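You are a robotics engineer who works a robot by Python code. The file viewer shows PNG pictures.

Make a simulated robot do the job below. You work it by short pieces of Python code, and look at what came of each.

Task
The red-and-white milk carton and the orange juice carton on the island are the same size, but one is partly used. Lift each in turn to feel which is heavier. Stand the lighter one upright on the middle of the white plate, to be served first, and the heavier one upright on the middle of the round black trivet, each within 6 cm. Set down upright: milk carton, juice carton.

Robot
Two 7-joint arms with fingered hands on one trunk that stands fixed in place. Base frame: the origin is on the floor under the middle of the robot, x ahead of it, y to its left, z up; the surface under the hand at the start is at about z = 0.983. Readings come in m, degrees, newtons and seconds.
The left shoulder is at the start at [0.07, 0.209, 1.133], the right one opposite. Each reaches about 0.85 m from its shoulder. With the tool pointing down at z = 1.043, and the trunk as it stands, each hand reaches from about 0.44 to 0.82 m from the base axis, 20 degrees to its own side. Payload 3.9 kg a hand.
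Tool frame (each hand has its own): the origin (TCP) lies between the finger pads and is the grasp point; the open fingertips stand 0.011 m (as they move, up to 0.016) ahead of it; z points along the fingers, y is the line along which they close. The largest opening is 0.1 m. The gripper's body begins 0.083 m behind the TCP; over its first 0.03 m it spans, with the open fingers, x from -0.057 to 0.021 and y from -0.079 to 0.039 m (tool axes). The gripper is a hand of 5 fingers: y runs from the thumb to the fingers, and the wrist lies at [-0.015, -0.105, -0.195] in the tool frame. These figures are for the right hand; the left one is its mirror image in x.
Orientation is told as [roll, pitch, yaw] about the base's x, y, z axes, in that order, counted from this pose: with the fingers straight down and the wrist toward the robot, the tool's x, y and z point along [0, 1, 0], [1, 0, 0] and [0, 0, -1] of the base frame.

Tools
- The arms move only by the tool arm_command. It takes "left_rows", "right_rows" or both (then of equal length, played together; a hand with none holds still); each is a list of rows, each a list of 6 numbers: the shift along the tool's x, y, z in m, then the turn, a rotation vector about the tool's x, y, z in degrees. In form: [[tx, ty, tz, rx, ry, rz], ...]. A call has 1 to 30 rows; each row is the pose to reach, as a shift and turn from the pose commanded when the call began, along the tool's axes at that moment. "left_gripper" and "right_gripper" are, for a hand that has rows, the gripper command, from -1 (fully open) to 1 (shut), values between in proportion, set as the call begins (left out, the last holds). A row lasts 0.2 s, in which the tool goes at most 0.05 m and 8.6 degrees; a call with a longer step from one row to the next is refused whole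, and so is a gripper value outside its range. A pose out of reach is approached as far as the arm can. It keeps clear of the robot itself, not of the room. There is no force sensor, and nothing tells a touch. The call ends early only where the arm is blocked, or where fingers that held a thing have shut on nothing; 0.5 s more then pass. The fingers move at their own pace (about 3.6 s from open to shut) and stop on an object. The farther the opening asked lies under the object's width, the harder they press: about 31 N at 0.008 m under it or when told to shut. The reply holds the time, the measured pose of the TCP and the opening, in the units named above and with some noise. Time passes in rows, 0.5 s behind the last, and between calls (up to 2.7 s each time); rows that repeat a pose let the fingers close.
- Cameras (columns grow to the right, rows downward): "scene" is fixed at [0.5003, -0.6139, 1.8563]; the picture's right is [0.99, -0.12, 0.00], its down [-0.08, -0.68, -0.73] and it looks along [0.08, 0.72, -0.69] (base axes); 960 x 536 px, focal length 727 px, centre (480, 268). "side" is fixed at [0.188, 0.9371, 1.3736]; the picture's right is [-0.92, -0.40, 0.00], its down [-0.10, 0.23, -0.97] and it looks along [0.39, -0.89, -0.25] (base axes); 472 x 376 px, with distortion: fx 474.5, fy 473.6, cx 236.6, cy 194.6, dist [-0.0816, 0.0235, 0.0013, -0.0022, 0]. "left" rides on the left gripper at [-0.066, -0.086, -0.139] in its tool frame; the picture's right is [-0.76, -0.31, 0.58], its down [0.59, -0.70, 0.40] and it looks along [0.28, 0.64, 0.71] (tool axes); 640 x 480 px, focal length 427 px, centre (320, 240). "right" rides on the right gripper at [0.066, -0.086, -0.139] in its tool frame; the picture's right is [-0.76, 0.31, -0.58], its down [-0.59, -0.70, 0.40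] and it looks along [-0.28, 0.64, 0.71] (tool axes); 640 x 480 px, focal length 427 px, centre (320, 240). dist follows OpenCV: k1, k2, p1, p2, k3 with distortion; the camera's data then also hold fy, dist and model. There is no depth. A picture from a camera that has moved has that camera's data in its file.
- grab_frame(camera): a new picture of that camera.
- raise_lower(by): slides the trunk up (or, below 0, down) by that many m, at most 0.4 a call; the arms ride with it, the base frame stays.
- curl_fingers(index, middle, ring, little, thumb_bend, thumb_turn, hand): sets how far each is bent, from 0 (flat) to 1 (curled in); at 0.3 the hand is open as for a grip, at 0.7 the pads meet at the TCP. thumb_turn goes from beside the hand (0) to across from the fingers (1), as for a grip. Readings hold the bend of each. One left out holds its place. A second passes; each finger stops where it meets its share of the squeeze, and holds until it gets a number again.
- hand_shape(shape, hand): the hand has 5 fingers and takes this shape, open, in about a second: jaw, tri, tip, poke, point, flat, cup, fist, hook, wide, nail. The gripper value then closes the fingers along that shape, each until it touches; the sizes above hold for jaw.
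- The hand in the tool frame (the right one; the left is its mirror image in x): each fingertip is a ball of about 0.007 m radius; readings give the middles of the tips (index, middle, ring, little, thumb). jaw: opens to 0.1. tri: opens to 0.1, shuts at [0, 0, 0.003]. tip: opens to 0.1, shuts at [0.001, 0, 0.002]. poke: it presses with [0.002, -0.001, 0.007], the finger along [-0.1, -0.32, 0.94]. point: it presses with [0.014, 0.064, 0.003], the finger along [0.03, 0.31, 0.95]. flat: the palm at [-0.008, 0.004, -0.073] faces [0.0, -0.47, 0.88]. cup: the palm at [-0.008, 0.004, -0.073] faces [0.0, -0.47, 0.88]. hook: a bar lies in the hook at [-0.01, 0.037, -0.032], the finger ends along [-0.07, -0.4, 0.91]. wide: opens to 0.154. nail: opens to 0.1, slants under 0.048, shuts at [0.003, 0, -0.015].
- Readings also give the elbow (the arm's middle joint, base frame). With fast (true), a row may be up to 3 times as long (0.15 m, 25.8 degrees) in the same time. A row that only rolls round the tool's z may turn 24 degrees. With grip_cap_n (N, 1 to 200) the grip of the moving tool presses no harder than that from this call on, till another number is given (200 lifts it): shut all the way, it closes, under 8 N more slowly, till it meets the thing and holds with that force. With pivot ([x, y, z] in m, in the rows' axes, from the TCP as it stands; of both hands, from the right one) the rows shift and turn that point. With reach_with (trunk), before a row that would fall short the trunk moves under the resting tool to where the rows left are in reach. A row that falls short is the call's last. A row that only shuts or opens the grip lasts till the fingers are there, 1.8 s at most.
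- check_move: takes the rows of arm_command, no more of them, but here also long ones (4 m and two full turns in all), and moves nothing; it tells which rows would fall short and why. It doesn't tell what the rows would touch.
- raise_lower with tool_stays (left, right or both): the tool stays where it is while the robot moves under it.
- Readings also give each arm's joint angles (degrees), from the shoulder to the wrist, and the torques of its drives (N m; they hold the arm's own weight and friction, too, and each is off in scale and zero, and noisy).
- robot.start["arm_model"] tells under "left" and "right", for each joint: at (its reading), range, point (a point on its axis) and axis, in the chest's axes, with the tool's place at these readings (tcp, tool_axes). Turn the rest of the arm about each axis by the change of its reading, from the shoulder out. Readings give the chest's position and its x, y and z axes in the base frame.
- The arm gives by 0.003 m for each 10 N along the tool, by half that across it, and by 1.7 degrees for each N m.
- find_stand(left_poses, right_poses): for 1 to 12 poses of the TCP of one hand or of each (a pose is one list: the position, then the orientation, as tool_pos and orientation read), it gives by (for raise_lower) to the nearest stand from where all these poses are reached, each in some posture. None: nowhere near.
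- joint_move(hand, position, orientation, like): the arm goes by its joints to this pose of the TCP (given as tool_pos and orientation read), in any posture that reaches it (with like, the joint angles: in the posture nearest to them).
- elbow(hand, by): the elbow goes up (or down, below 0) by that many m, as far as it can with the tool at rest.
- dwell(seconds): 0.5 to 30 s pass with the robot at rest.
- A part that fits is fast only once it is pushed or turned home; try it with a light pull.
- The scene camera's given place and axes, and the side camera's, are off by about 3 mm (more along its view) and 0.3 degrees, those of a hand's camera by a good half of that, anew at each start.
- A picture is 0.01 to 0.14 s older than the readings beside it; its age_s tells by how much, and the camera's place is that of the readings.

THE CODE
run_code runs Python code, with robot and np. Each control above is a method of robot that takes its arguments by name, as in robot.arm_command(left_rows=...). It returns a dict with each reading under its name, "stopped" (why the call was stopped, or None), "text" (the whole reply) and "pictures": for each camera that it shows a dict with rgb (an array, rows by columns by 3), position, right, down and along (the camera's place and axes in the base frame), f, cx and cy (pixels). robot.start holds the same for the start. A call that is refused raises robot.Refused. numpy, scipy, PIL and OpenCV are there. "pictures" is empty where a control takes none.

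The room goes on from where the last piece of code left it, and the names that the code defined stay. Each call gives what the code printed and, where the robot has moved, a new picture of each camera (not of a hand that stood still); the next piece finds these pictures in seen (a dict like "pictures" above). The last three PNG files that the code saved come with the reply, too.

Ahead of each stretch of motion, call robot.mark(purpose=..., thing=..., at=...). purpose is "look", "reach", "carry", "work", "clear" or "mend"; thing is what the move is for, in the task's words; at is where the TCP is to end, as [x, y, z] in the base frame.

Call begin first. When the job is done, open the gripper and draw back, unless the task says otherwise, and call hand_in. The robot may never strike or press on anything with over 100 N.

Request:
begin()

```text
The code runs in /workdir/runs/start0.
t: 0.0
left_tool_pos: [0.3923, 0.1819, 1.3302]
left_orientation: [0.0, 0.0, 4.0]
left_width: 0.0999
left_shape: jaw
left_bend: [0.3, 0.3, 0.3, 0.3, 0.3, 0.98]
left_fingertips: [[-0.0058, 0.0554, -0.0004], [0.0108, 0.0568, 0.0045], [0.0287, 0.0585, -0.0007], [0.0431, 0.0546, -0.0201], [-0.0009, -0.0581, 0.0021]]
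left_joint angles: [169.6, 50.0, 67.1, 100.1, -22.1, -121.6, 91.1]
left_joint torques: [6.69, -5.06, 3.89, -5.22, -0.52, 0.09, 0.14]
left_elbow: [0.1173, 0.4134, 1.3331]
right_tool_pos: [0.4157, -0.1197, 1.3091]
right_orientation: [0.1, -0.1, 4.1]
right_width: 0.0997
right_shape: jaw
right_bend: [0.3, 0.3, 0.3, 0.3, 0.3, 0.98]
right_fingertips: [[0.0063, 0.0556, -0.0001], [-0.0109, 0.0567, 0.004], [-0.0284, 0.0562, -0.0002], [-0.0432, 0.0536, -0.021], [-0.0004, -0.0569, 0.0039]]
right_joint angles: [157.1, 45.5, 77.7, 100.1, 75.5, 115.1, -167.7]
right_joint torques: [8.62, -3.5, 4.06, -5.42, -0.55, -0.55, 0.21]
right_elbow: [0.1616, -0.3921, 1.3364]
trunk travel left (down, up): [-0.775, 0.065]
chest position: [0.0001, -0.0003, 1.1328]
chest axes: [[1.0, 0.0, 0.0], [0.0, 1.0, 0.0], [0.0, 0.0, 1.0]]
at 0 s; pictures: scene, right, left, side
```

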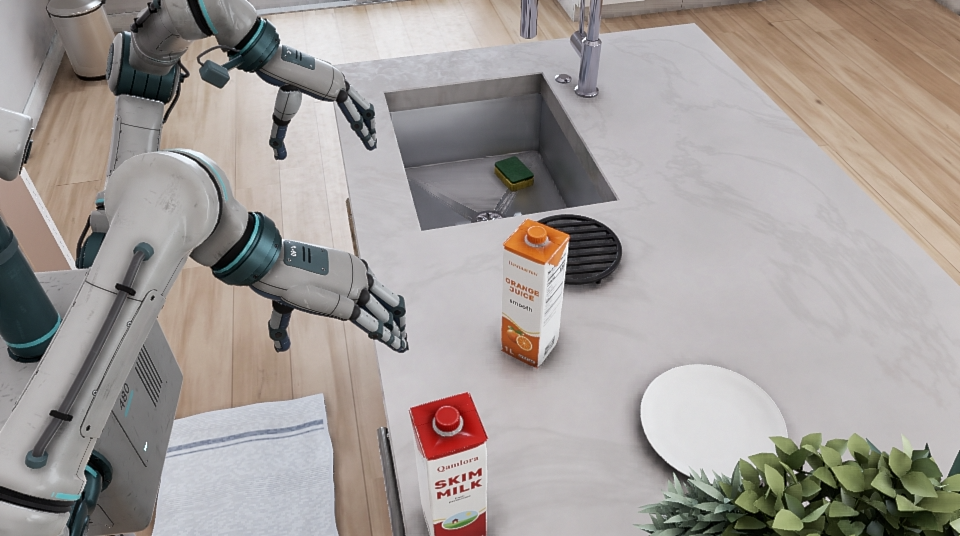

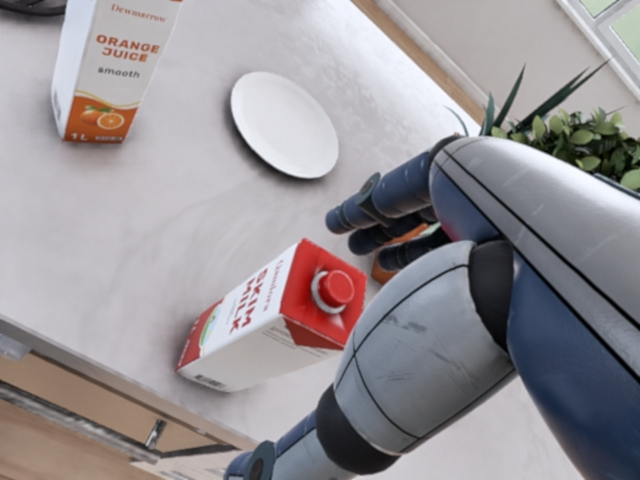

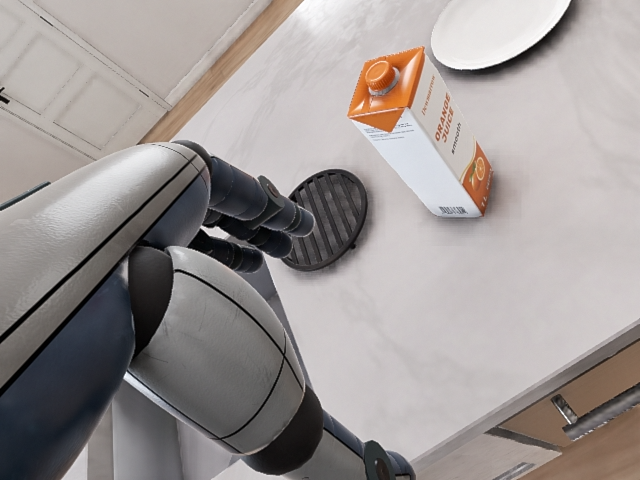

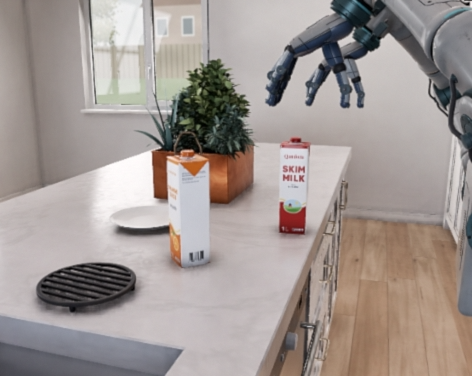

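```python
import json
from PIL import Image
S=robot.start
print(S.keys())
print(json.dumps(S['arm_model'],indent=0,default=str)[:4000])
for c,p in S['pictures'].items():
    print(c,{k:v for k,v in p.items() if k!='rgb'})
    Image.fromarray(p['rgb']).save(f'start_{c}.png')
import os; print(os.getcwd())
```

```text
dict_keys(['stopped', 'text', 't', 'left_tool_pos', 'left_orientation', 'left_width', 'left_shape', 'left_bend', 'left_fingertips', 'left_joint angles', 'left_joint torques', 'left_elbow', 'right_tool_pos', 'right_orientation', 'right_width', 'right_shape', 'right_bend', 'right_fingertips', 'right_joint angles', 'right_joint torques', 'right_elbow', 'trunk travel left (down, up)', 'chest position', 'chest axes', 'pictures', 'arm_model'])
{
"left": {
"at": [
169.6,
49.98,
67.13,
100.13,
-22.08,
-121.59,
91.06
],
"range": [
[
-66.0,
170.0
],
[
-23.0,
147.0
],
[
-147.0,
147.0
],
[
2.0,
144.0
],
[
-164.0,
164.0
],
[
-164.0,
164.0
],
[
-172.0,
172.0
]
],
"point": [
[
0.07,
0.1395,
0.0
],
[
0.07,
0.2087,
0.0
],
[
0.08,
0.2749,
0.0547
],
[
0.1186,
0.4118,
0.2008
],
[
0.1765,
0.3537,
0.2767
],
[
0.2867,
0.1892,
0.3919
],
[
0.3197,
0.1915,
0.348
]
],
"axis": [
[
0.0,
-1.0,
0.0
],
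[
-0.9836,
0.0,
0.1805
],
[
-0.1161,
-0.7658,
-0.6326
],
[
0.8526,
0.2499,
-0.459
],
[
-0.4812,
0.7181,
-0.5028
],
[
-0.9912,
-0.0528,
-0.1216
],
[
-0.6004,
-0.0417,
0.7986
]
],
"slides": [
false,
false,
false,
false,
false,
false,
false
],
"tcp": [
0.3927,
0.1815,
0.1969
],
"tool_axes": [
[
-0.0693,
0.9976,
0.0
],
[
0.9976,
0.0693,
0.0
],
[
0.0,
0.0,
-1.0
]
]
},
"right": {
"at": [
157.09,
45.51,
77.68,
100.13,
75.45,
115.06,
-167.74
],
"range": [
[
-66.0,
170.0
],
[
-23.0,
147.0
],
[
-147.0,
147.0
],
[
2.0,
144.0
],
[
-164.0,
164.0
],
[
-164.0,
164.0
],
[
-172.0,
172.0
]
],
"point": [
[
0.07,
-0.1395,
0.0
],
[
0.07,
-0.2088,
0.0
],
[
0.0936,
-0.2704,
0.0558
],
[
0.1625,
-0.394,
0.2026
],
[
0.2174,
-0.3251,
0.2714
],
[
0.3119,
-0.1419,
0.3714
],
[
0.3449,
-0.1396,
0.3275
]
],
"axis": [
[
0.0,
-1.0,
0.0
],
[
0.9211,
0.0,
-0.3893
],
[
0.2728,
-0.7134,
0.6455
],
[
-0.8406,
0.1495,
0.5205
],
[
0.4126,
0.7995,
0.4366
],
[
0.0952,
0.855,
-0.5099
],
[
0.6004,
0.0419,
-0.7986
]
],
"slides": [
false,
false,
false,
false,
false,
false,
false
],
"tcp": [
0.4158,
-0.1196,
0.1765
],
"tool_axes": [
[
-0.0693,
0.9976,
0.0003
],
[
0.9976,
0.0693,
0.0
],
[
0.0,
0.0003,
-1.0
]
]
}
}
scene {'position': array([ 0.5003, -0.6139,  1.8563]), 'right': array([ 0.9933, -0.1159,  0.    ]), 'down': array([-0.0798, -0.6838, -0.7253]), 'along': array([ 0.0841,  0.7204, -0.6885]), 'f': 726.8, 'cx': 480.0, 'cy': 268.0, 'age_s': 0.08}
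right {'position': array([ 0.3259, -0.0586,  1.4481]), 'right': array([ 0.3585, -0.7341,  0.5767]), 'down': array([-0.6606, -0.636 , -0.3988]), 'along': array([ 0.6596, -0.238 , -0.713 ]), 'f': 427.2, 'cx': 320.0, 'cy': 240.0, 'age_s': 0.029}
left {'position': array([0.3118, 0.1104, 1.4696]), 'right': array([-0.2543, -0.7772, -0.5756]), 'down': array([-0.7417,  0.5387, -0.3997]), 'along': array([ 0.6207,  0.3252, -0.7134]), 'f': 427.2, 'cx': 320.0, 'cy': 240.0, 'age_s': 0.02}
side {'position': array([0.188 , 0.9371, 1.3736]), 'right': array([-0.9168, -0.3994,  0.    ]), 'down': array([-0.1001,  0.2298, -0.9681]), 'along': array([ 0.3867, -0.8875, -0.2507]), 'f': 474.5, 'cx': 236.6, 'cy': 194.6, 'fy': 473.6, 'dist': array([-0.0816,  0.0235,  0.0013, -0.0022,  0.    ]), 'model': 'radial', 'age_s': 0.069}
/workdir/runs/start0
at 0 s; pictures: start_right.png, start_left.png, start_side.png
```

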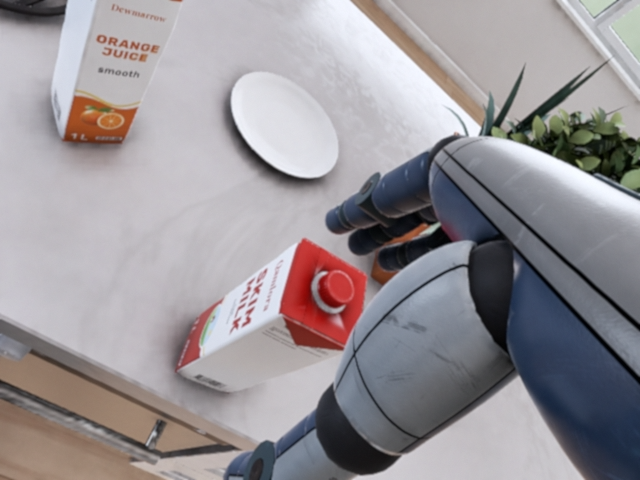

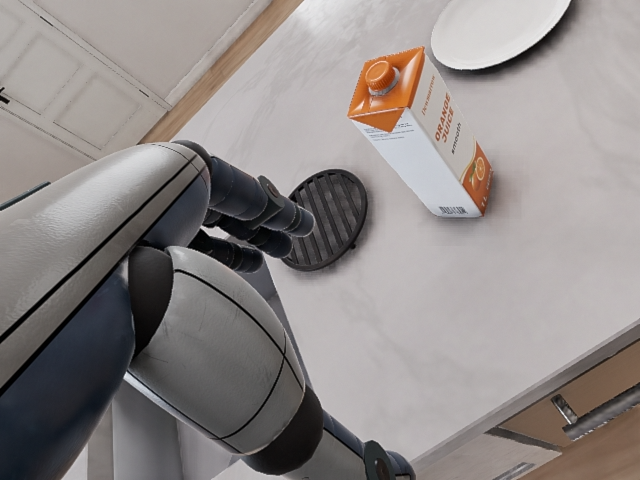

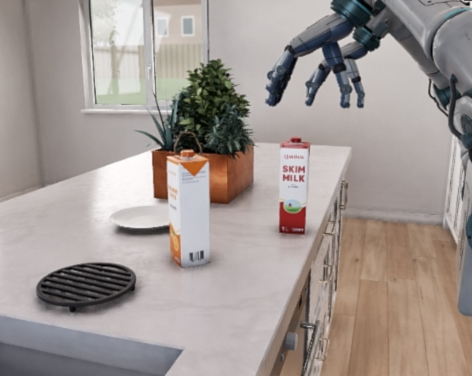

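```python
import cv2
from PIL import ImageDraw
P0=S['pictures']
def crop(p,box,sc,name,step=20):
    x0,y0,x1,y1=box
    im=Image.fromarray(p['rgb']).crop(box).resize(((x1-x0)*sc,(y1-y0)*sc),Image.BICUBIC)
    d=ImageDraw.Draw(im)
    for x in range((x0//step+1)*step,x1,step):
        d.line([((x-x0+.5)*sc,0),((x-x0+.5)*sc,8)],fill=(0,0,255)); d.text(((x-x0)*sc,10),str(x),fill=(0,0,255))
    for y in range((y0//step+1)*step,y1,step):
        d.line([(0,(y-y0+.5)*sc),(8,(y-y0+.5)*sc)],fill=(0,0,255)); d.text((10,(y-y0)*sc-3),str(y),fill=(0,0,255))
    for x in range((x0//step+1)*step,x1,step):
        for y in range((y0//step+1)*step,y1,step):
            X,Y=(x-x0+.5)*sc,(y-y0+.5)*sc
            d.ellipse([X-1,Y-1,X+1,Y+1],fill=(0,200,255))
    if name: im.save(name)
    return im
crop(P0['scene'],(480,200,640,380),6,'a.png')
crop(P0['scene'],(390,380,520,536),6,'b.png')
crop(P0['side'],(20,120,330,330),4,'c.png')
```

```text
at 0 s; pictures: a.png, b.png, c.png
```

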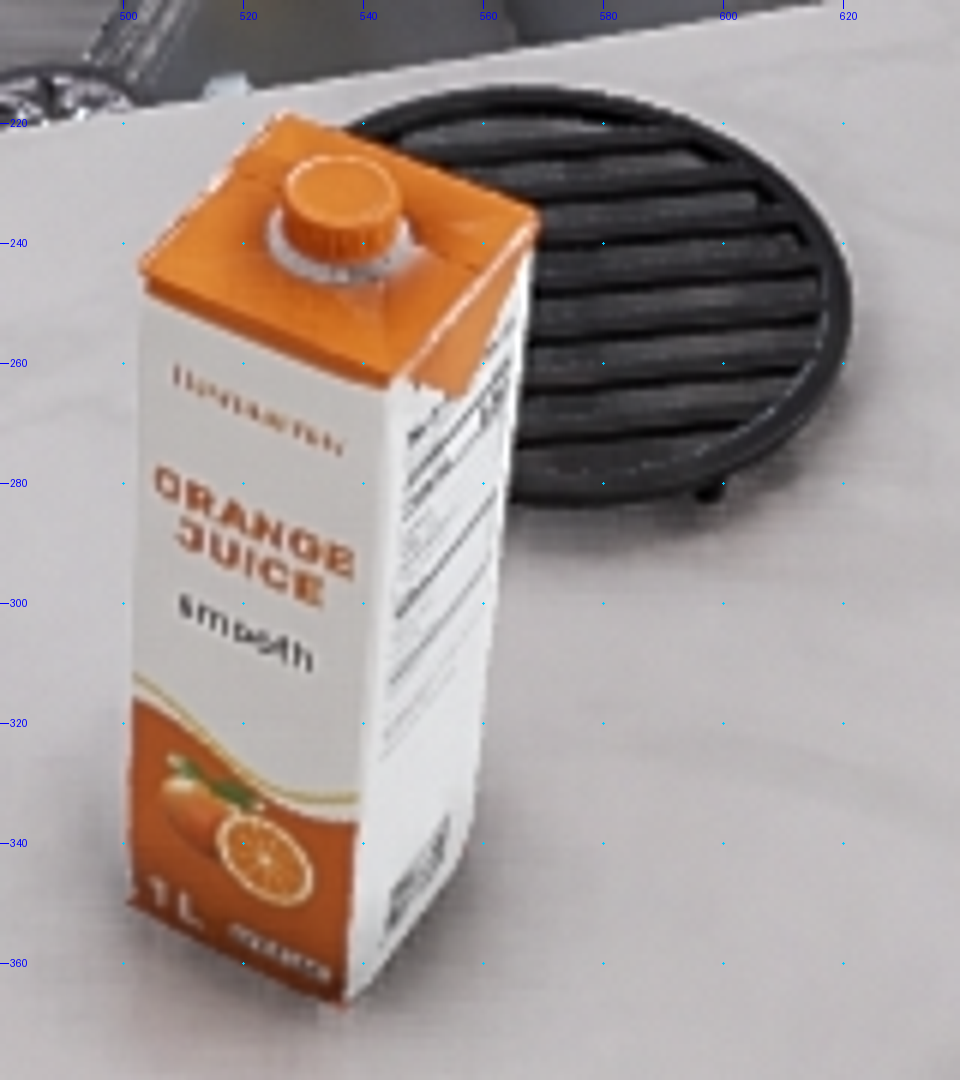

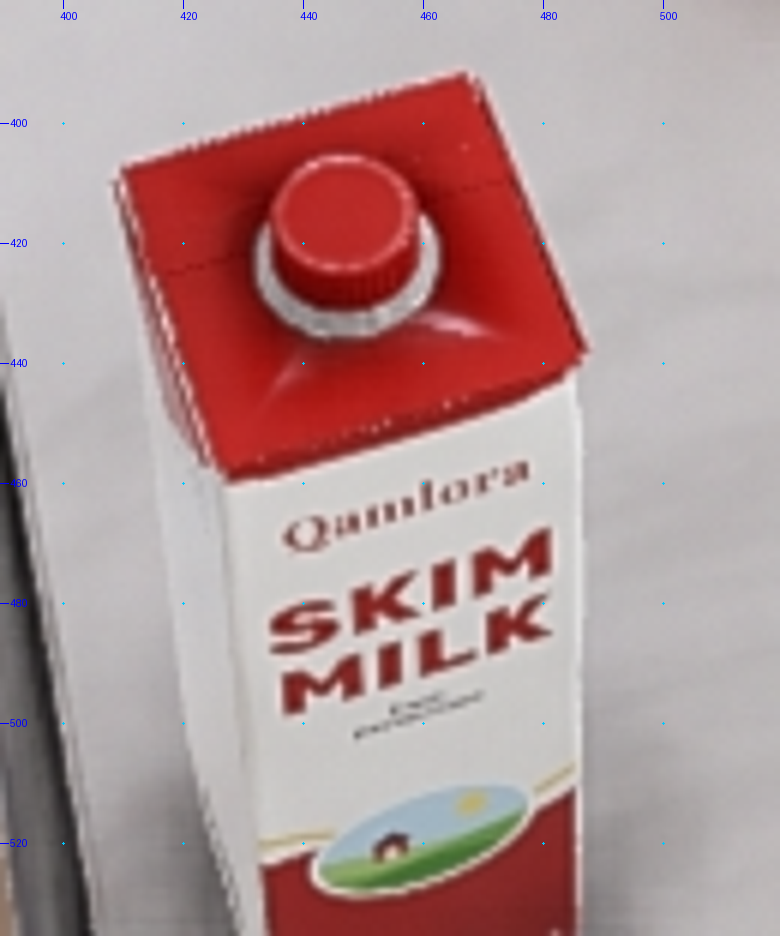

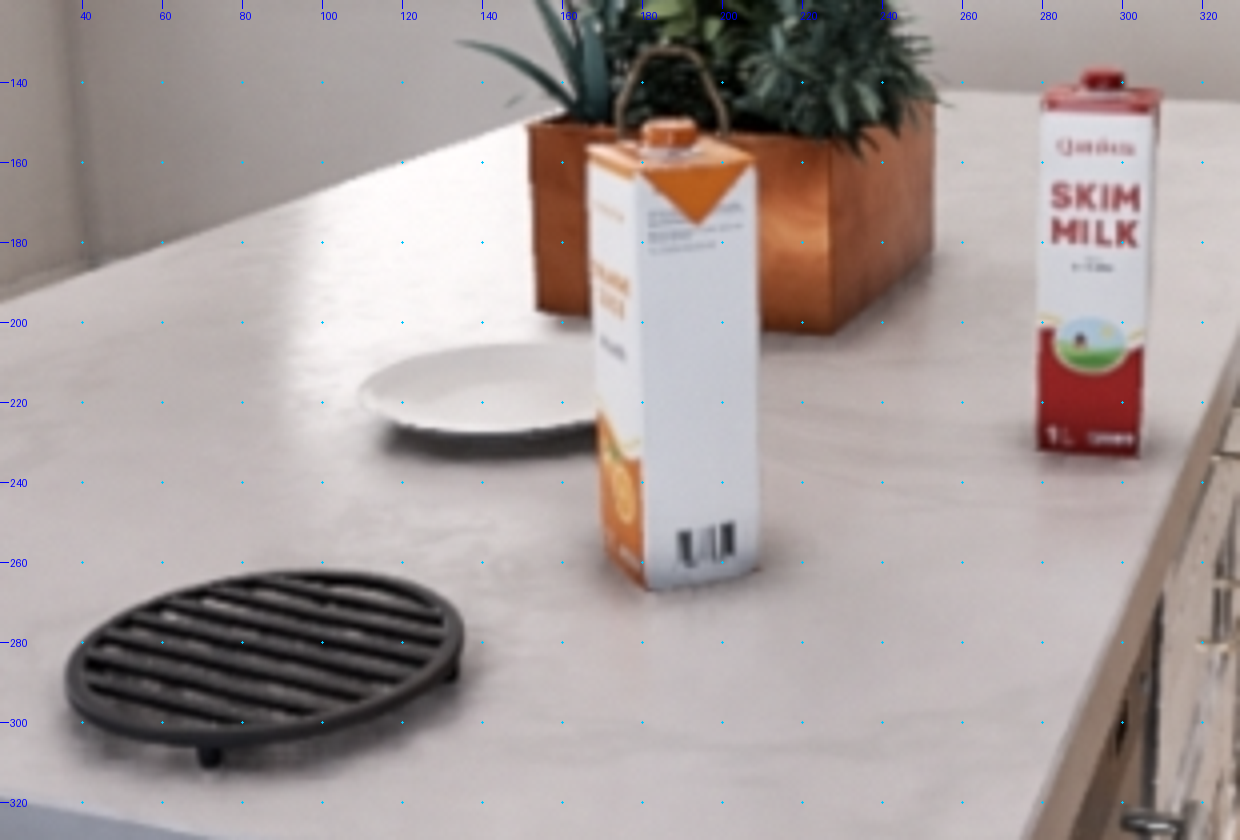

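```python
crop(P0['right'],(160,220,380,410),5,'a.png')
crop(P0['left'],(270,30,510,290),4,'b.png')
crop(P0['right'],(30,0,360,200),4,'c.png')
```

```text
at 0 s; pictures: a.png, b.png, c.png
```

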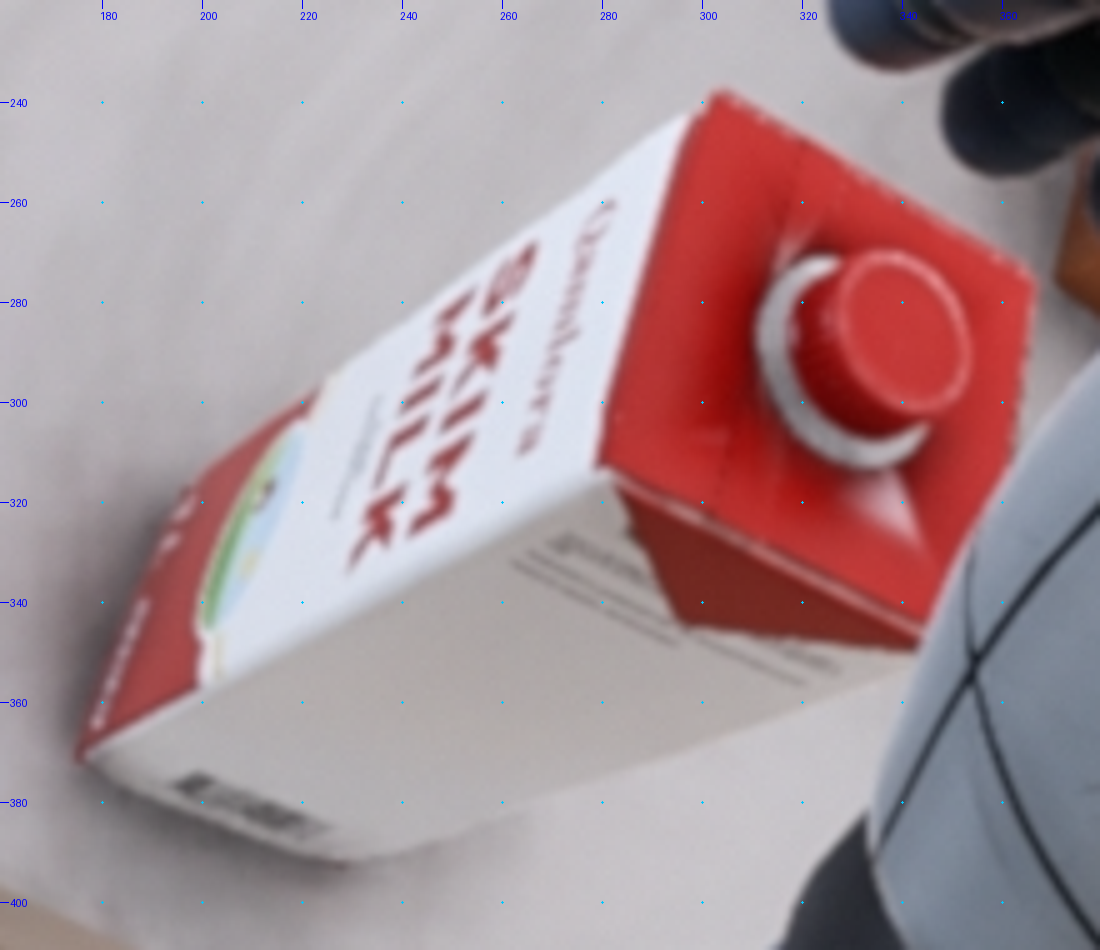

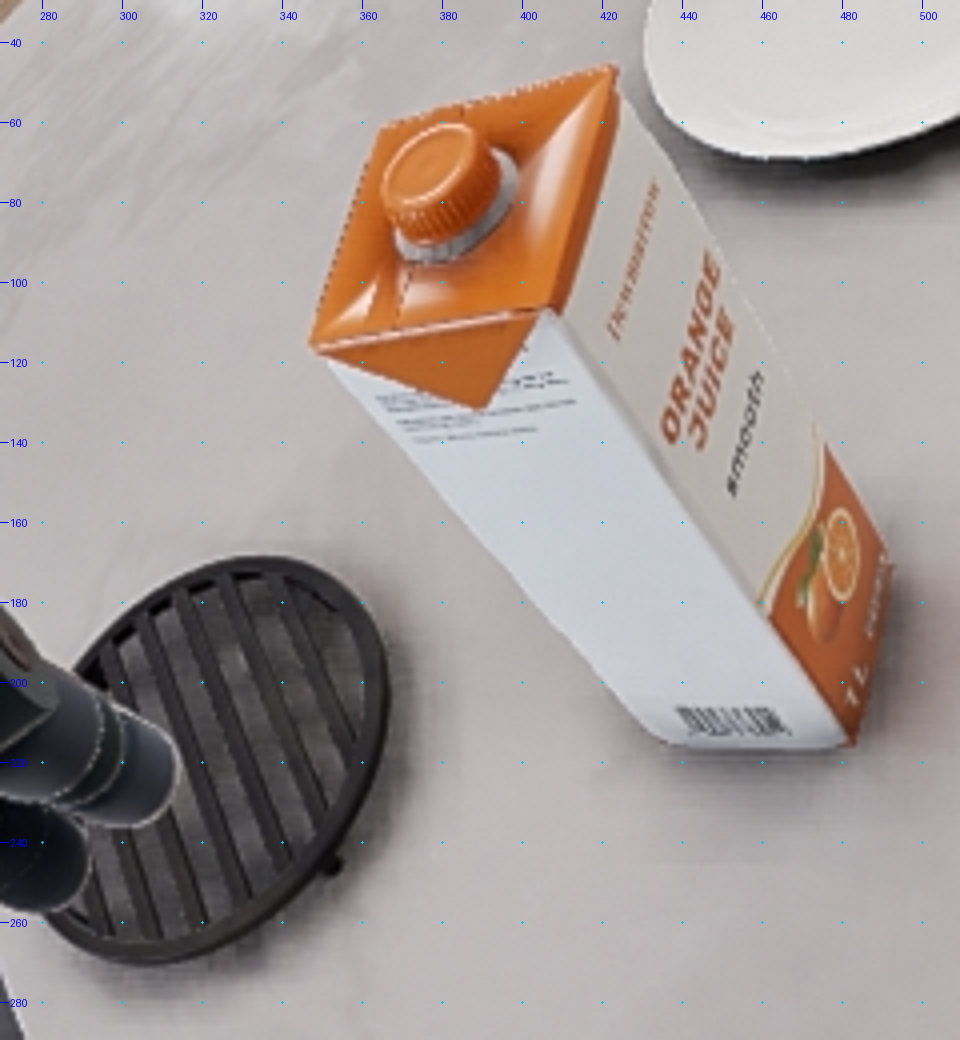

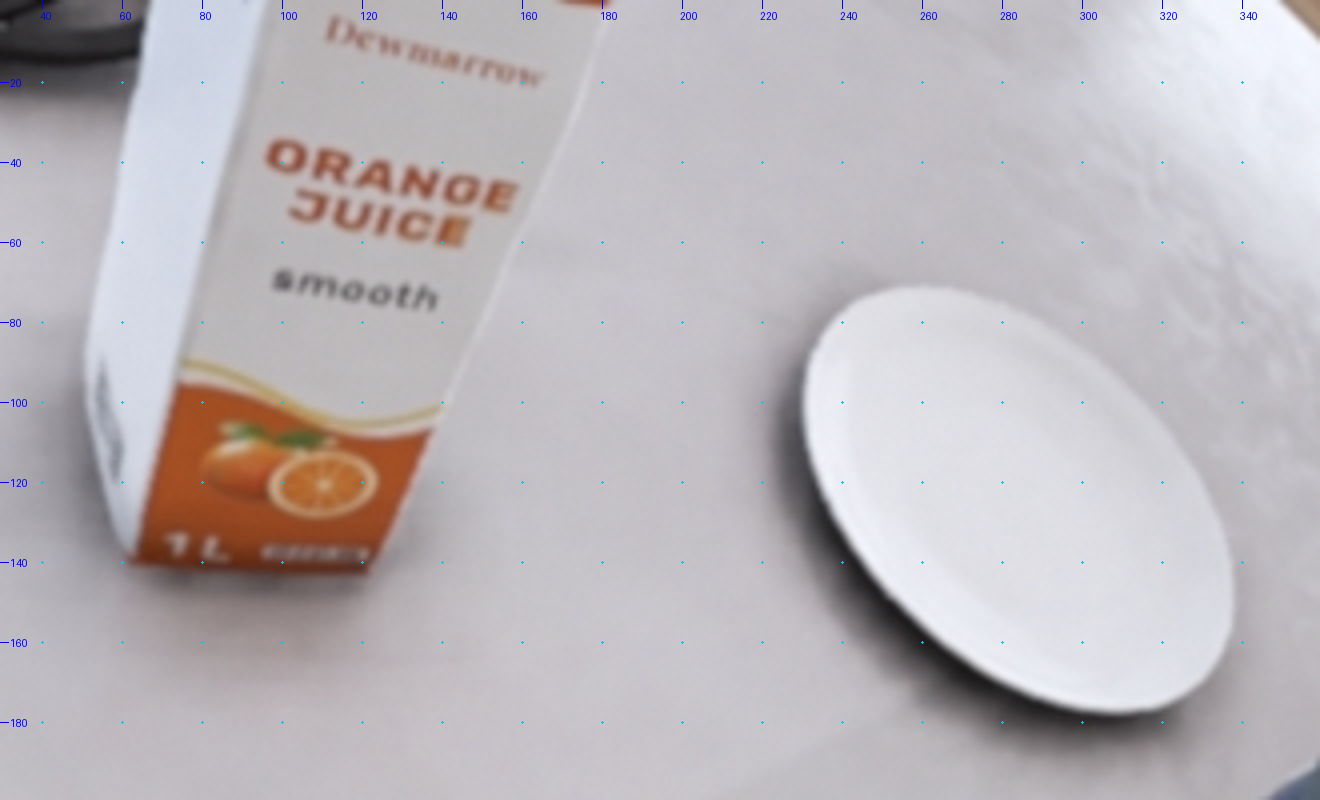

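```python
np.set_printoptions(precision=4,suppress=True,linewidth=160)
def ray(p,uv):
    if 'dist' in p:
        K=np.array([[p['f'],0,p['cx']],[0,p['fy'],p['cy']],[0,0,1]])
        x,y=cv2.undistortPoints(np.array([[uv]],float),K,np.array(p['dist'])).ravel()
    else:
        x,y=(uv[0]-p['cx'])/p['f'],(uv[1]-p['cy'])/p['f']
    d=p['along']+x*p['right']+y*p['down']
    return np.array(p['position']),d/np.linalg.norm(d)
def proj(p,X):
    X=np.atleast_2d(X)-p['position']
    z=X@p['along'];x=X@p['right']/z;y=X@p['down']/z
    if 'dist' in p:
        k1,k2,p1,p2,k3=p['dist'];r2=x*x+y*y;g=1+k1*r2+k2*r2*r2+k3*r2**3
        x,y=x*g+2*p1*x*y+p2*(r2+2*x*x),y*g+p1*(r2+2*y*y)+2*p2*x*y
    return np.c_[p['cx']+p['f']*x,p['cy']+p.get('fy',p['f'])*y]
def onz(p,uv,z):
    o,d=ray(p,uv);return o+d*(z-o[2])/d[2]
def tri(obs):
    A=np.zeros((3,3));b=np.zeros(3)
    for p,uv in obs:
        o,d=ray(p,uv);M=np.eye(3)-np.outer(d,d);A+=M;b+=M@o
    X=np.linalg.solve(A,b)
    return X,[ (proj(p,X)[0]-uv).round(1).tolist() for p,uv in obs]
sc,sd,cl,cr=P0['scene'],P0['side'],P0['left'],P0['right']
def A(x,y):return (480+x/6,200+y/6)
def B(x,y):return (390+x/6,380+y/6)
def C(x,y):return (20+x/4,120+y/4)
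def D(x,y):return (160+x/5,220+y/5)
def E(x,y):return (270+x/4,30+y/4)
def F(x,y):return (30+x/4,y/4)
print('J cap',tri([(sc,A(342,191)),(sd,C(669,124)),(cl,E(430,165))]))
print('J top nearleft',tri([(sc,A(140,270)),(sd,C(757,157)),(cl,E(553,305))]))
print('J top front right',tri([(sc,A(388,377)),(cl,E(617,65))]))
print('J top back left',tri([(sc,A(283,110)),(sd,C(636,168)),(cl,E(311,347))]))
print('J top back right',tri([(sc,A(540,213)),(sd,C(587,148)),(cl,E(380,128))]))
print('J bot nearleft',tri([(sc,A(130,905)),(sd,C(760,570)),(cl,E(853,745)),(cr,F(132,565))]))
print('J bot front right',tri([(sc,A(345,1008)),(cl,E(893,565)),(cr,F(370,574))]))
print('J bot back left',tri([(sd,C(647,591)),(cl,E(660,745))]))
print('M cap',tri([(sc,B(345,212)),(sd,C(1104,73)),(cr,D(903,332))]))
print('M top +y -x',tri([(sc,B(117,171)),(sd,C(1158,98)),(cr,D(605,468))]))
print('M top +y +x',tri([(sc,B(473,71)),(sd,C(1042,96)),(cr,D(720,88))]))
print('M top -y +x',tri([(sc,B(588,350)),(cr,D(1037,270))]))
print('M bot +y -x',tri([(sd,C(1140,458)),(cr,D(77,762))]))
print('M bot +y +x',tri([(sd,C(1037,452)),(cr,D(190,485))]))
```

```text
J cap (array([0.659 , 0.112 , 1.2202]), [[-2.1, 0.6], [-1.5, -0.2], [1.1, -1.4]])
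J top nearleft (array([0.6124, 0.1074, 1.2053]), [[-2.7, 0.7], [-1.7, 0.1], [0.8, -2.1]])
J top front right (array([0.6651, 0.0677, 1.2045]), [[-0.1, 0.3], [-0.3, -0.2]])
J top back left (array([0.6527, 0.1581, 1.206 ]), [[-2.9, 0.8], [-2.1, -0.1], [1.1, -2.1]])
J top back right (array([0.7057, 0.1165, 1.2053]), [[-2.5, 0.5], [-1.8, -0.1], [1.4, -1.9]])
J bot nearleft (array([0.6136, 0.1086, 0.9843]), [[-3.2, 0.4], [-1.6, 0.3], [0.3, -1.0], [1.9, -0.3]])
J bot front right (array([0.6662, 0.0697, 0.9803]), [[-1.4, 1.3], [-1.8, 0.2], [1.5, -0.6]])
J bot back left (array([0.6494, 0.1593, 0.9873]), [[-0.3, -0.2], [0.4, 0.3]])
M cap (array([ 0.5155, -0.1668,  1.2193]), [[-2.5, 0.6], [-1.4, -0.1], [0.4, 0.9]])
M top +y -x (array([ 0.4751, -0.1424,  1.2073]), [[-3.3, -1.2], [-1.5, 0.9], [3.8, 1.2]])
M top +y +x (array([ 0.5415, -0.1287,  1.207 ]), [[-2.8, -0.4], [-1.1, 0.6], [2.7, 0.3]])
M top -y +x (array([ 0.5576, -0.1905,  1.205 ]), [[-0.4, 0.5], [0.1, -0.9]])
M bot +y -x (array([ 0.4748, -0.1422,  0.9861]), [[-0.2, -0.0], [-0.2, 0.3]])
M bot +y +x (array([ 0.5377, -0.1283,  0.9863]), [[-0.5, -0.2], [-0.5, 0.9]])
at 0 s; pictures: none, as the robot has not moved
```

```python
crop(P0['scene'],(620,340,960,536),4,'a.png')
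crop(P0['left'],(410,0,600,100),6,'b.png')
crop(P0['side'],(100,40,280,240),5,'c.png')
```

```text
at 0 s; pictures: a.png, b.png, c.png
```

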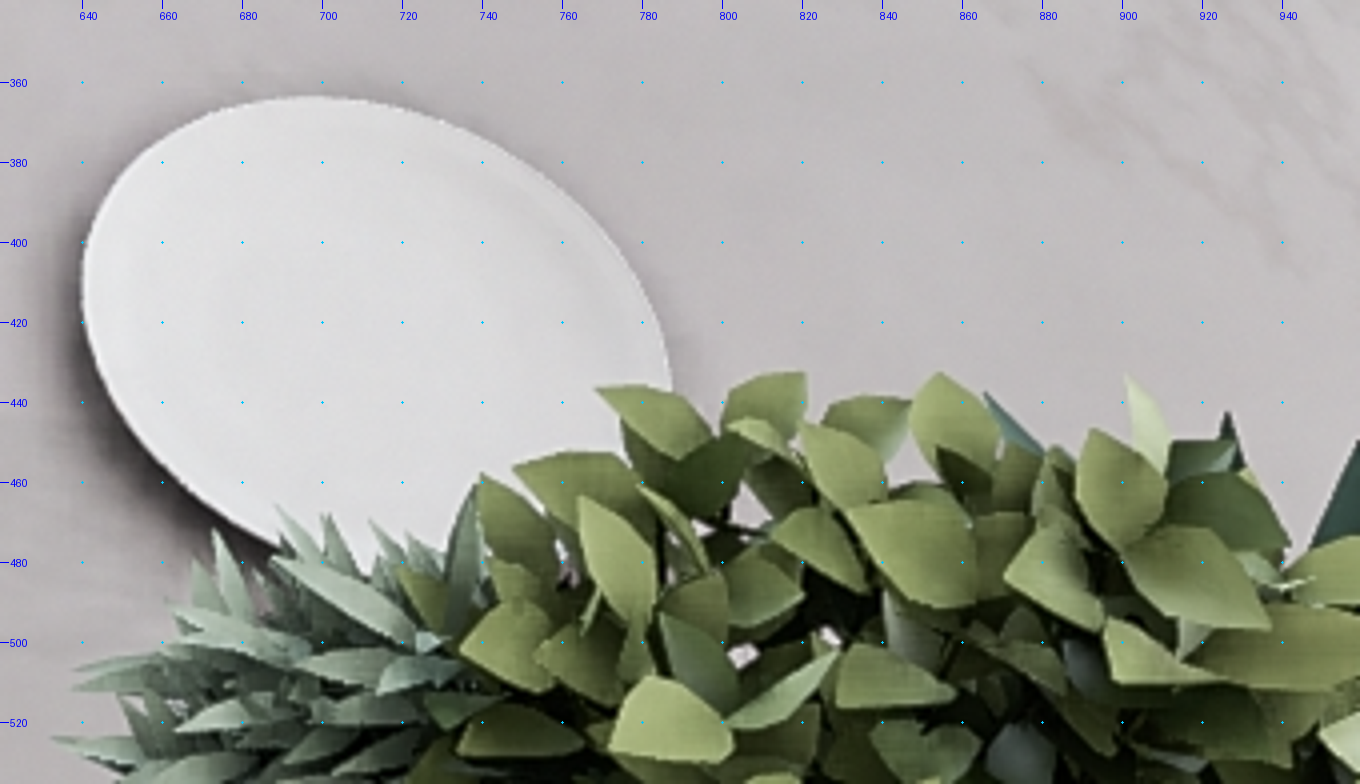

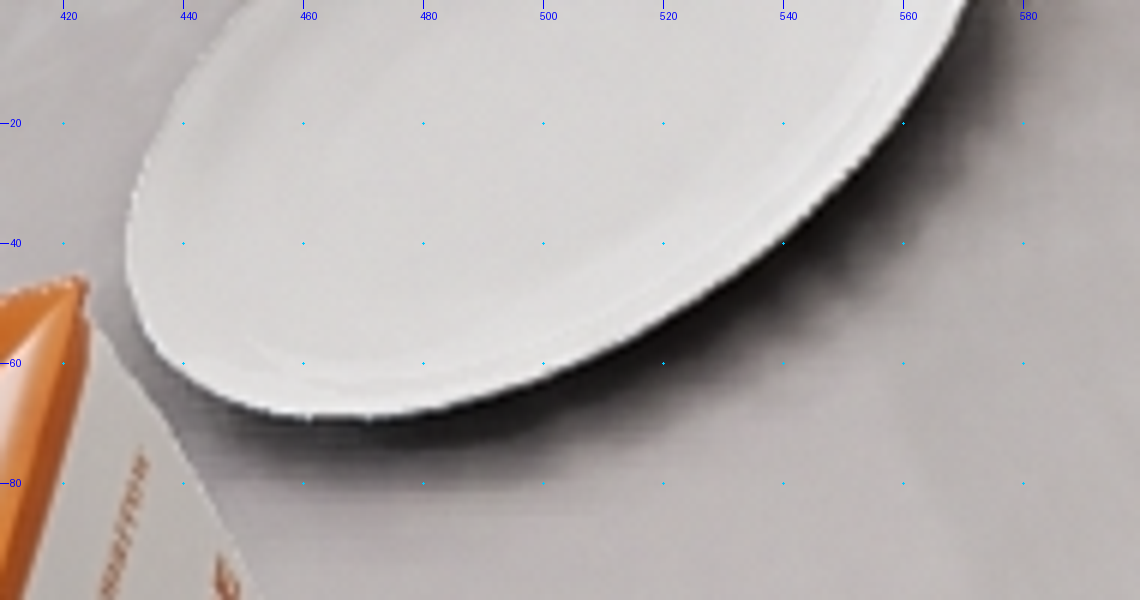

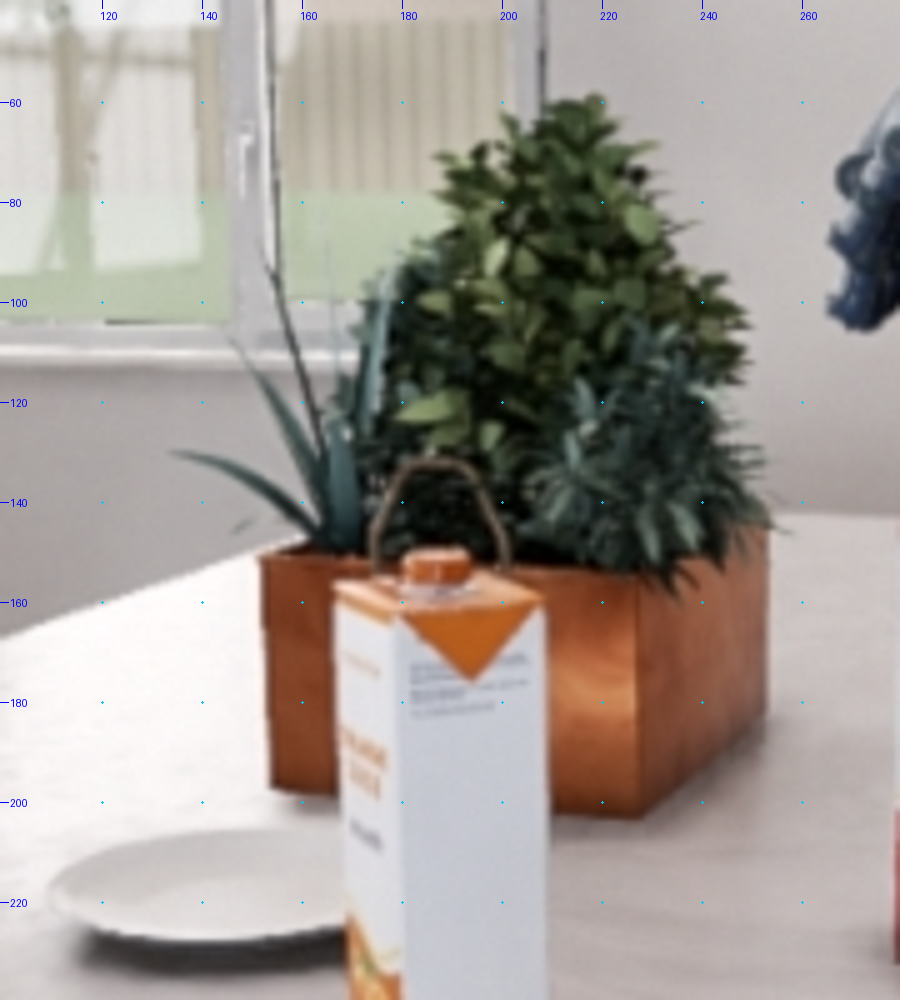

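```python
from scipy.optimize import least_squares
from scipy.spatial.transform import Rotation as R, Slerp
def G(x,y):return (620+x/4,340+y/4)
def H(x,y):return (410+x/6,y/6)
def I_(x,y):return (100+x/5,40+y/5)
cams={'sc':sc,'sd':sd,'cl':cl,'cr':cr}
def adj(p,v):
    q=dict(p);Rm=R.from_rotvec(v[3:]).as_matrix()
    q['position']=p['position']+v[:3]
    for k in('right','down','along'):q[k]=Rm@p[k]
    return q
# corners: (obj, sx, sy, level)  local x along the printed face, y across
obs=[('J',0,0,2,[('sc',A(342,191)),('sd',C(669,124)),('cl',E(430,165))]),
('J',-1,-1,1,[('sc',A(140,270)),('sd',C(757,157)),('cl',E(553,305))]),
('J',1,-1,1,[('sc',A(388,377)),('cl',E(617,65))]),
('J',-1,1,1,[('sc',A(283,110)),('sd',C(636,168)),('cl',E(311,347))]),
('J',1,1,1,[('sc',A(540,213)),('sd',C(587,148)),('cl',E(380,128))]),
('J',-1,-1,0,[('sc',A(130,905)),('sd',C(760,570)),('cl',E(853,745)),('cr',F(132,565))]),
('J',1,-1,0,[('sc',A(345,1008)),('cl',E(893,565)),('cr',F(370,574))]),
('J',-1,1,0,[('sd',C(647,591)),('cl',E(660,745))]),
('M',0,0,2,[('sc',B(345,212)),('sd',C(1104,73)),('cr',D(903,332))]),
('M',-1,1,1,[('sc',B(117,171)),('sd',C(1158,98)),('cr',D(605,468))]),
('M',1,1,1,[('sc',B(473,71)),('sd',C(1042,96)),('cr',D(720,88))]),
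('M',1,-1,1,[('sc',B(588,350)),('cr',D(1037,270))]),
('M',-1,-1,1,[('sc',B(222,470))]),
('M',-1,1,0,[('sd',C(1140,458)),('cr',D(77,762))]),
('M',-1,-1,0,[('cr',D(340,866))]),
('M',1,1,0,[('sd',C(1037,452)),('cr',D(190,485))])]
circ={'P':[('sc',G(*u)) for u in[(82,280),(120,170),(200,118),(315,96),(450,123),(560,187),(640,280),(671,370),(105,380),(170,470),(250,535)]]
 +[('cl',H(*u)) for u in[(126,250),(150,150),(220,35),(160,355),(250,405),(350,418),(500,390),(700,297),(850,175),(950,35)]]
 +[('cr',F(*u)) for u in[(803,400),(830,320),(920,286),(1050,325),(1170,430),(1234,590),(1200,680),(1110,714),(1000,688),(890,600),(825,500)]]
 +[('sd',I_(*u)) for u in[(48,887),(120,848),(260,827),(100,925),(220,940),(330,932)]],
 'T':[('sc',A(*u)) for u in[(400,105),(520,85),(650,100),(780,170),(852,300),(810,410),(700,478),(560,506)]]
 +[('cl',E(*u)) for u in[(260,556),(350,592),(389,690),(360,800),(270,910),(150,964),(70,935),(110,632),(180,575)]]
 +[('sd',C(*u)) for u in[(66,685),(130,615),(220,582),(320,570),(420,590),(464,635),(410,700),(300,738),(180,745),(100,728)]]}
def corner(v,o,sx,sy,l):
    c=v[0:3] if o=='J' else v[3:6]
    w,d,z0,h,hc=v[6:11]
    ca,sa=np.cos(c[2]),np.sin(c[2])
    return np.array([c[0]+ca*sx*w/2-sa*sy*d/2,c[1]+sa*sx*w/2+ca*sy*d/2,z0+[0,h,hc][l]])
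def res(v):
    cs={k:adj(p,v[19+6*i:25+6*i]) for i,(k,p) in enumerate(cams.items())}
    r=[]
    for o,sx,sy,l,L in obs:
        X=corner(v,o,sx,sy,l)
        for k,uv in L:r+=list((proj(cs[k],X)[0]-uv)/0.8)
    for o,L in circ.items():
        c=v[11:15] if o=='P' else v[15:19]
        for k,uv in L:
            X=onz(cs[k],uv,c[2]);dd=X[:2]-c[:2];Y=np.r_[c[:2]+dd/np.linalg.norm(dd)*c[3],c[2]]
            t=np.array([-dd[1],dd[0],0])*0.01;a=proj(cs[k],Y)[0];tt=proj(cs[k],Y+t)[0]-a;n=np.array([-tt[1],tt[0]])/np.linalg.norm(tt)
            e=(np.array(uv)-a)@n
            if o=='T': # ring tube thickness
                sgn=np.sign((a-proj(cs[k],np.r_[c[:3]])[0])@n)
                e-=sgn*0.005*cs[k]['f']/np.linalg.norm(Y-cs[k]['position'])
            r.append(e/0.8)
    for i,k in enumerate(cams):
        s=1 if i<2 else .6
        r+=list(v[19+6*i:22+6*i]/(.003*s))+list(v[22+6*i:25+6*i]/(np.radians(.3)*s))
    r.append((v[8]-.983)/.002)
    return np.array(r)
v0=np.r_[.659,.112,-.65,.515,-.167,.2,.066,.066,.983,.222,.237,.88,-.05,1.0,.1,.75,.33,1.0,.09,np.zeros(24)]
sol=least_squares(res,v0,x_scale=.01);v=sol.x
print(np.sqrt(np.mean(sol.fun**2)))
sdv=np.sqrt(np.diag(np.linalg.inv(sol.jac.T@sol.jac)))
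print('J',v[:2],np.degrees(v[2]),'M',v[3:5],np.degrees(v[5]),'w d z0 h hc',v[6:11],'\nP',v[11:15],'T',v[15:19]);print(sdv[:19]);print(v[19:].reshape(4,6))
CA={k:v[19+6*i:25+6*i].copy() for i,k in enumerate(cams)}
cs={k:adj(p,CA[k]) for k,p in cams.items()}
V=v.copy()
print('planter',[onz(cs['sd'],I_(*u),.983) for u in[(272,790),(640,820),(768,712)]])
print('edge',[onz(cs['sc'],u,.983) for u in[(335,68),(378,345),(405,530)]])
print('sink',[onz(cs['sc'],u,.983) for u in[(421,230),(618,200),(384,92),(542,72),(587,93)]])
```

```text
0.6587412840040664
J [0.6568 0.1135] -39.09320710603758 M [ 0.5144 -0.1662] 12.511220923711864 w d z0 h hc [0.0661 0.0647 0.9839 0.2211 0.2356] 
P [ 0.8842 -0.0669  1.0032  0.1002] T [0.7628 0.3163 0.9974 0.0838]
[0.0017 0.0014 0.0064 0.0015 0.0014 0.006  0.0004 0.0004 0.0015 0.0008 0.0009 0.0022 0.0017 0.0017 0.0004 0.0021 0.0017 0.0016 0.0004]
[[ 0.0018  0.002   0.0012 -0.0023  0.0073  0.0029]
 [ 0.0001  0.0015  0.0007  0.0027 -0.0016  0.0011]
 [-0.0005 -0.0001 -0.0003  0.001   0.0008 -0.0012]
 [-0.0001 -0.0011 -0.0012  0.0024 -0.0004 -0.0017]]
planter [array([ 1.0137, -0.2934,  0.983 ]), array([ 0.7683, -0.3212,  0.983 ]), array([ 0.8032, -0.6202,  0.983 ])]
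edge [array([0.3266, 1.0472, 0.983 ]), array([0.4207, 0.1439, 0.983 ]), array([ 0.451 , -0.1671,  0.983 ])]
sink [array([0.5029, 0.4124, 0.983 ]), array([0.885, 0.455, 0.983]), array([0.444 , 0.9173, 0.983 ]), array([0.8265, 0.9639, 0.983 ]), array([0.913 , 0.8537, 0.983 ])]
at 0 s; pictures: none, as the robot has not moved
```

```python
AM=S['arm_model']
R0=np.array([[0,1,0],[1,0,0],[0,0,-1.]]).T
def o2R(o):return R.from_euler('xyz',o,degrees=True).as_matrix()@R0
def R2o(M):return R.from_matrix(M@R0.T).as_euler('xyz',degrees=True)
def fk(h,q,chest=(0,0,1.1328)):
    m=AM[h];Rm=np.eye(3);t=np.zeros(3);pts=[];axs=[]
    for i in range(7):
        p=np.array(m['point'][i]);a=np.array(m['axis'][i]);a=a/np.linalg.norm(a)
        pts.append(Rm@p+t+chest);axs.append(Rm@a)
        Ri=R.from_rotvec(a*np.radians(q[i]-m['at'][i])).as_matrix()
        t=t+Rm@(p-Ri@p);Rm=Rm@Ri
    return Rm@np.array(m['tcp'])+t+chest,Rm@np.array(m['tool_axes']).T,np.array(pts),np.array(axs)
def side(h,psi,down=0):
    p=np.radians(psi);z=np.array([np.cos(p),np.sin(p),0]);x=np.array([0,0,1. if h=='right' else -1.]);y=np.cross(z,x)
    M=np.c_[x,y,z]
    return R.from_rotvec(np.cross([0,0,1],z)*np.radians(down)).as_matrix()@M
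for h in('left','right'):
    q=np.array(AM[h]['at'])
    for e in(2,5,10,15,20,30,144):
        q[3]=e;p,M,pts,ax=fk(h,q);print(h,e,np.linalg.norm(pts[5]-pts[1]),np.linalg.norm(p-pts[5]),M.T@(pts[5]-p))
Jc=V[:2];Mc=V[3:5];Pc=V[11:13];Tc=V[15:17]
for h,c,n in[('right',Pc,'P'),('left',Pc,'P'),('right',Tc,'T'),('left',Tc,'T')]:
    sh=np.array([.07,.209 if h=='left' else -.209]);d=c-sh;L=np.linalg.norm(d);a=np.degrees(np.arctan2(d[1],d[0]))
    psi=a+(28.3 if h=='right' else -28.3)
    for short in(0,.01,.02,.03,.04):
        pos=list(c-d/L*short)+[1.14]
        r=robot.find_stand(**{h+'_poses':[[float(x) for x in pos+list(R2o(side(h,psi)))]]})
        print(h,n,round(L,3),round(psi,1),short,r['text'][:200])
```

```text
left 2 0.6259488218121337 0.2220817191936337 [ 0.015  -0.1052 -0.195 ]
left 5 0.6270045031869023 0.22208171919363384 [ 0.015  -0.1052 -0.195 ]
left 10 0.6278145246419204 0.22208171919363384 [ 0.015  -0.1052 -0.195 ]
left 15 0.6274365758381157 0.22208171919363376 [ 0.015  -0.1052 -0.195 ]
left 20 0.625871389095695 0.22208171919363373 [ 0.015  -0.1052 -0.195 ]
left 30 0.6191937301557351 0.22208171919363373 [ 0.015  -0.1052 -0.195 ]
left 144 0.25380899108528415 0.22208171919363373 [ 0.015  -0.1052 -0.195 ]
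right 2 0.6259576159838031 0.2219876347907694 [-0.015  -0.1052 -0.1949]
right 5 0.6270130305337159 0.22198763479076947 [-0.015  -0.1052 -0.1949]
right 10 0.6278226207562727 0.22198763479076938 [-0.015  -0.1052 -0.1949]
right 15 0.6274442581918137 0.22198763479076936 [-0.015  -0.1052 -0.1949]
right 20 0.6258786760217051 0.2219876347907693 [-0.015  -0.1052 -0.1949]
right 30 0.6192002854372598 0.22198763479076936 [-0.015  -0.1052 -0.1949]
right 144 0.25382147305535085 0.22198763479076944 [-0.015  -0.1052 -0.1949]
right P 0.826 38.2 0 by: None
right P 0.826 38.2 0.01 by: 0.0
right P 0.826 38.2 0.02 by: 0.0
right P 0.826 38.2 0.03 by: 0.0
right P 0.826 38.2 0.04 by: 0.0
left P 0.86 -47.0 0 by: None
left P 0.86 -47.0 0.01 by: None
left P 0.86 -47.0 0.02 by: None
left P 0.86 -47.0 0.03 by: None
left P 0.86 -47.0 0.04 by: None
right T 0.869 65.5 0 by: None
right T 0.869 65.5 0.01 by: None
right T 0.869 65.5 0.02 by: None
right T 0.869 65.5 0.03 by: None
right T 0.869 65.5 0.04 by: None
left T 0.701 -19.5 0 by: 0.0
left T 0.701 -19.5 0.01 by: 0.0
left T 0.701 -19.5 0.02 by: 0.0
left T 0.701 -19.5 0.03 by: 0.0
left T 0.701 -19.5 0.04 by: 0.0
at 0 s; pictures: scene, side
```

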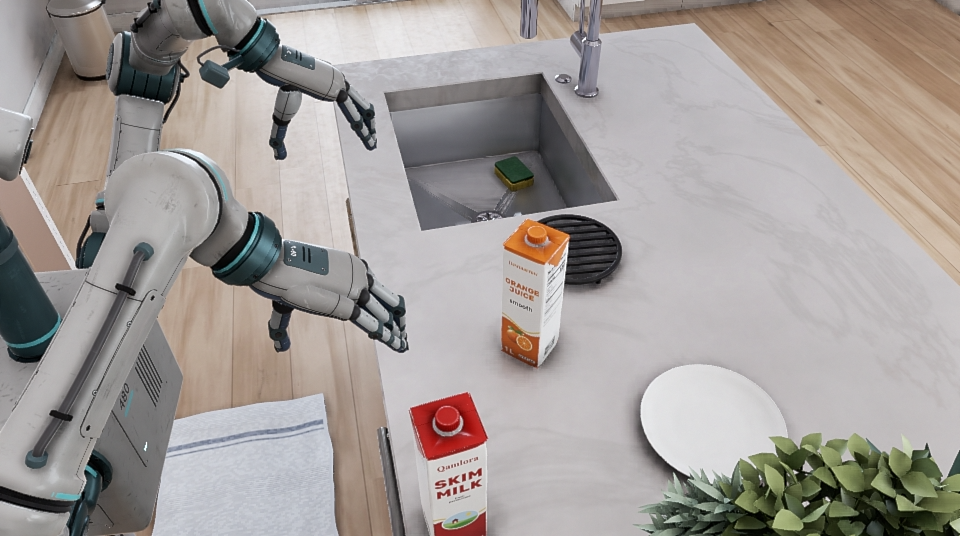

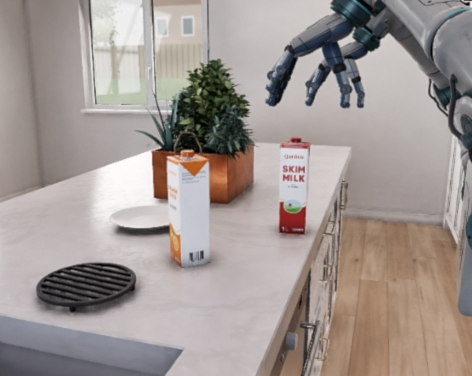

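```python
CMD={h:(np.array(AM[h]['tcp'])+np.array([0,0,1.133]),R.from_matrix(np.array(AM[h]['tool_axes']).T).as_matrix()) for h in('left','right')}
def rows_for(h,poses):
    p0,M0=CMD[h]
    return [[float(x) for x in np.r_[M0.T@(np.array(p)-p0),R.from_matrix(M0.T@M).as_rotvec(degrees=True)]] for p,M in poses]
def chk(h,poses):
    r=robot.check_move(**{h+'_rows':rows_for(h,poses)});return r
for h,c,n in[('right',Pc,'P'),('left',Pc,'P'),('right',Tc,'T'),('left',Tc,'T')]:
    sh=np.array([.07,.209 if h=='left' else -.209]);d=c-sh;L=np.linalg.norm(d);a=np.degrees(np.arctan2(d[1],d[0]))
    psi=a+(28.3 if h=='right' else -28.3)
    r=chk(h,[(np.r_[c,1.14],side(h,psi))]);print(h,n,r['text'],'\n')
print(r.keys())
```

```text
right P every row is in reach
right fingertips at the last pose, as now bent (base frame): [[0.918, -0.11, 1.146], [0.923, -0.109, 1.129], [0.919, -0.112, 1.112], [0.9, -0.122, 1.097], [0.851, -0.019, 1.14]] 

left P left hand would fall short: row 1 (row 1: joint 5, 7 at its end (1 is at the shoulder); short by 0.024 m and 4.0 degrees; no clear posture reaches the last pose from here; with reach_with the robot looks for a place from which the rows are in reach)
left fingertips at the last pose, as now bent (base frame): [[0.924, -0.029, 1.146], [0.929, -0.031, 1.129], [0.927, -0.027, 1.112], [0.909, -0.015, 1.097], [0.844, -0.109, 1.14]] 

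right T right hand would fall short: row 1 (row 1: joint 2 at its end (1 is at the shoulder); short by 0.025 m and 4.0 degrees; no clear posture reaches the last pose from here; with reach_with the robot looks for a place from which the rows are in reach)
right fingertips at the last pose, as now bent (base frame): [[0.813, 0.293, 1.146], [0.816, 0.296, 1.129], [0.815, 0.293, 1.112], [0.802, 0.275, 1.097], [0.711, 0.343, 1.14]] 

left T left hand would fall short: row 1 (row 1: joint 5, 7 at its end (1 is at the shoulder); short by 0.013 m and 3.0 degrees; another posture of the arm reaches the last pose; with reach_with the robot looks for a place from which the rows are in reach)
left fingertips at the last pose, as now bent (base frame): [[0.781, 0.368, 1.146], [0.786, 0.369, 1.129], [0.782, 0.371, 1.112], [0.761, 0.374, 1.097], [0.746, 0.261, 1.14]] 

dict_keys(['stopped', 'text', 'left hand would fall short', 'left fingertips at the last pose, as now bent (base frame)', 'pictures'])
at 0 s; pictures: scene, side
```

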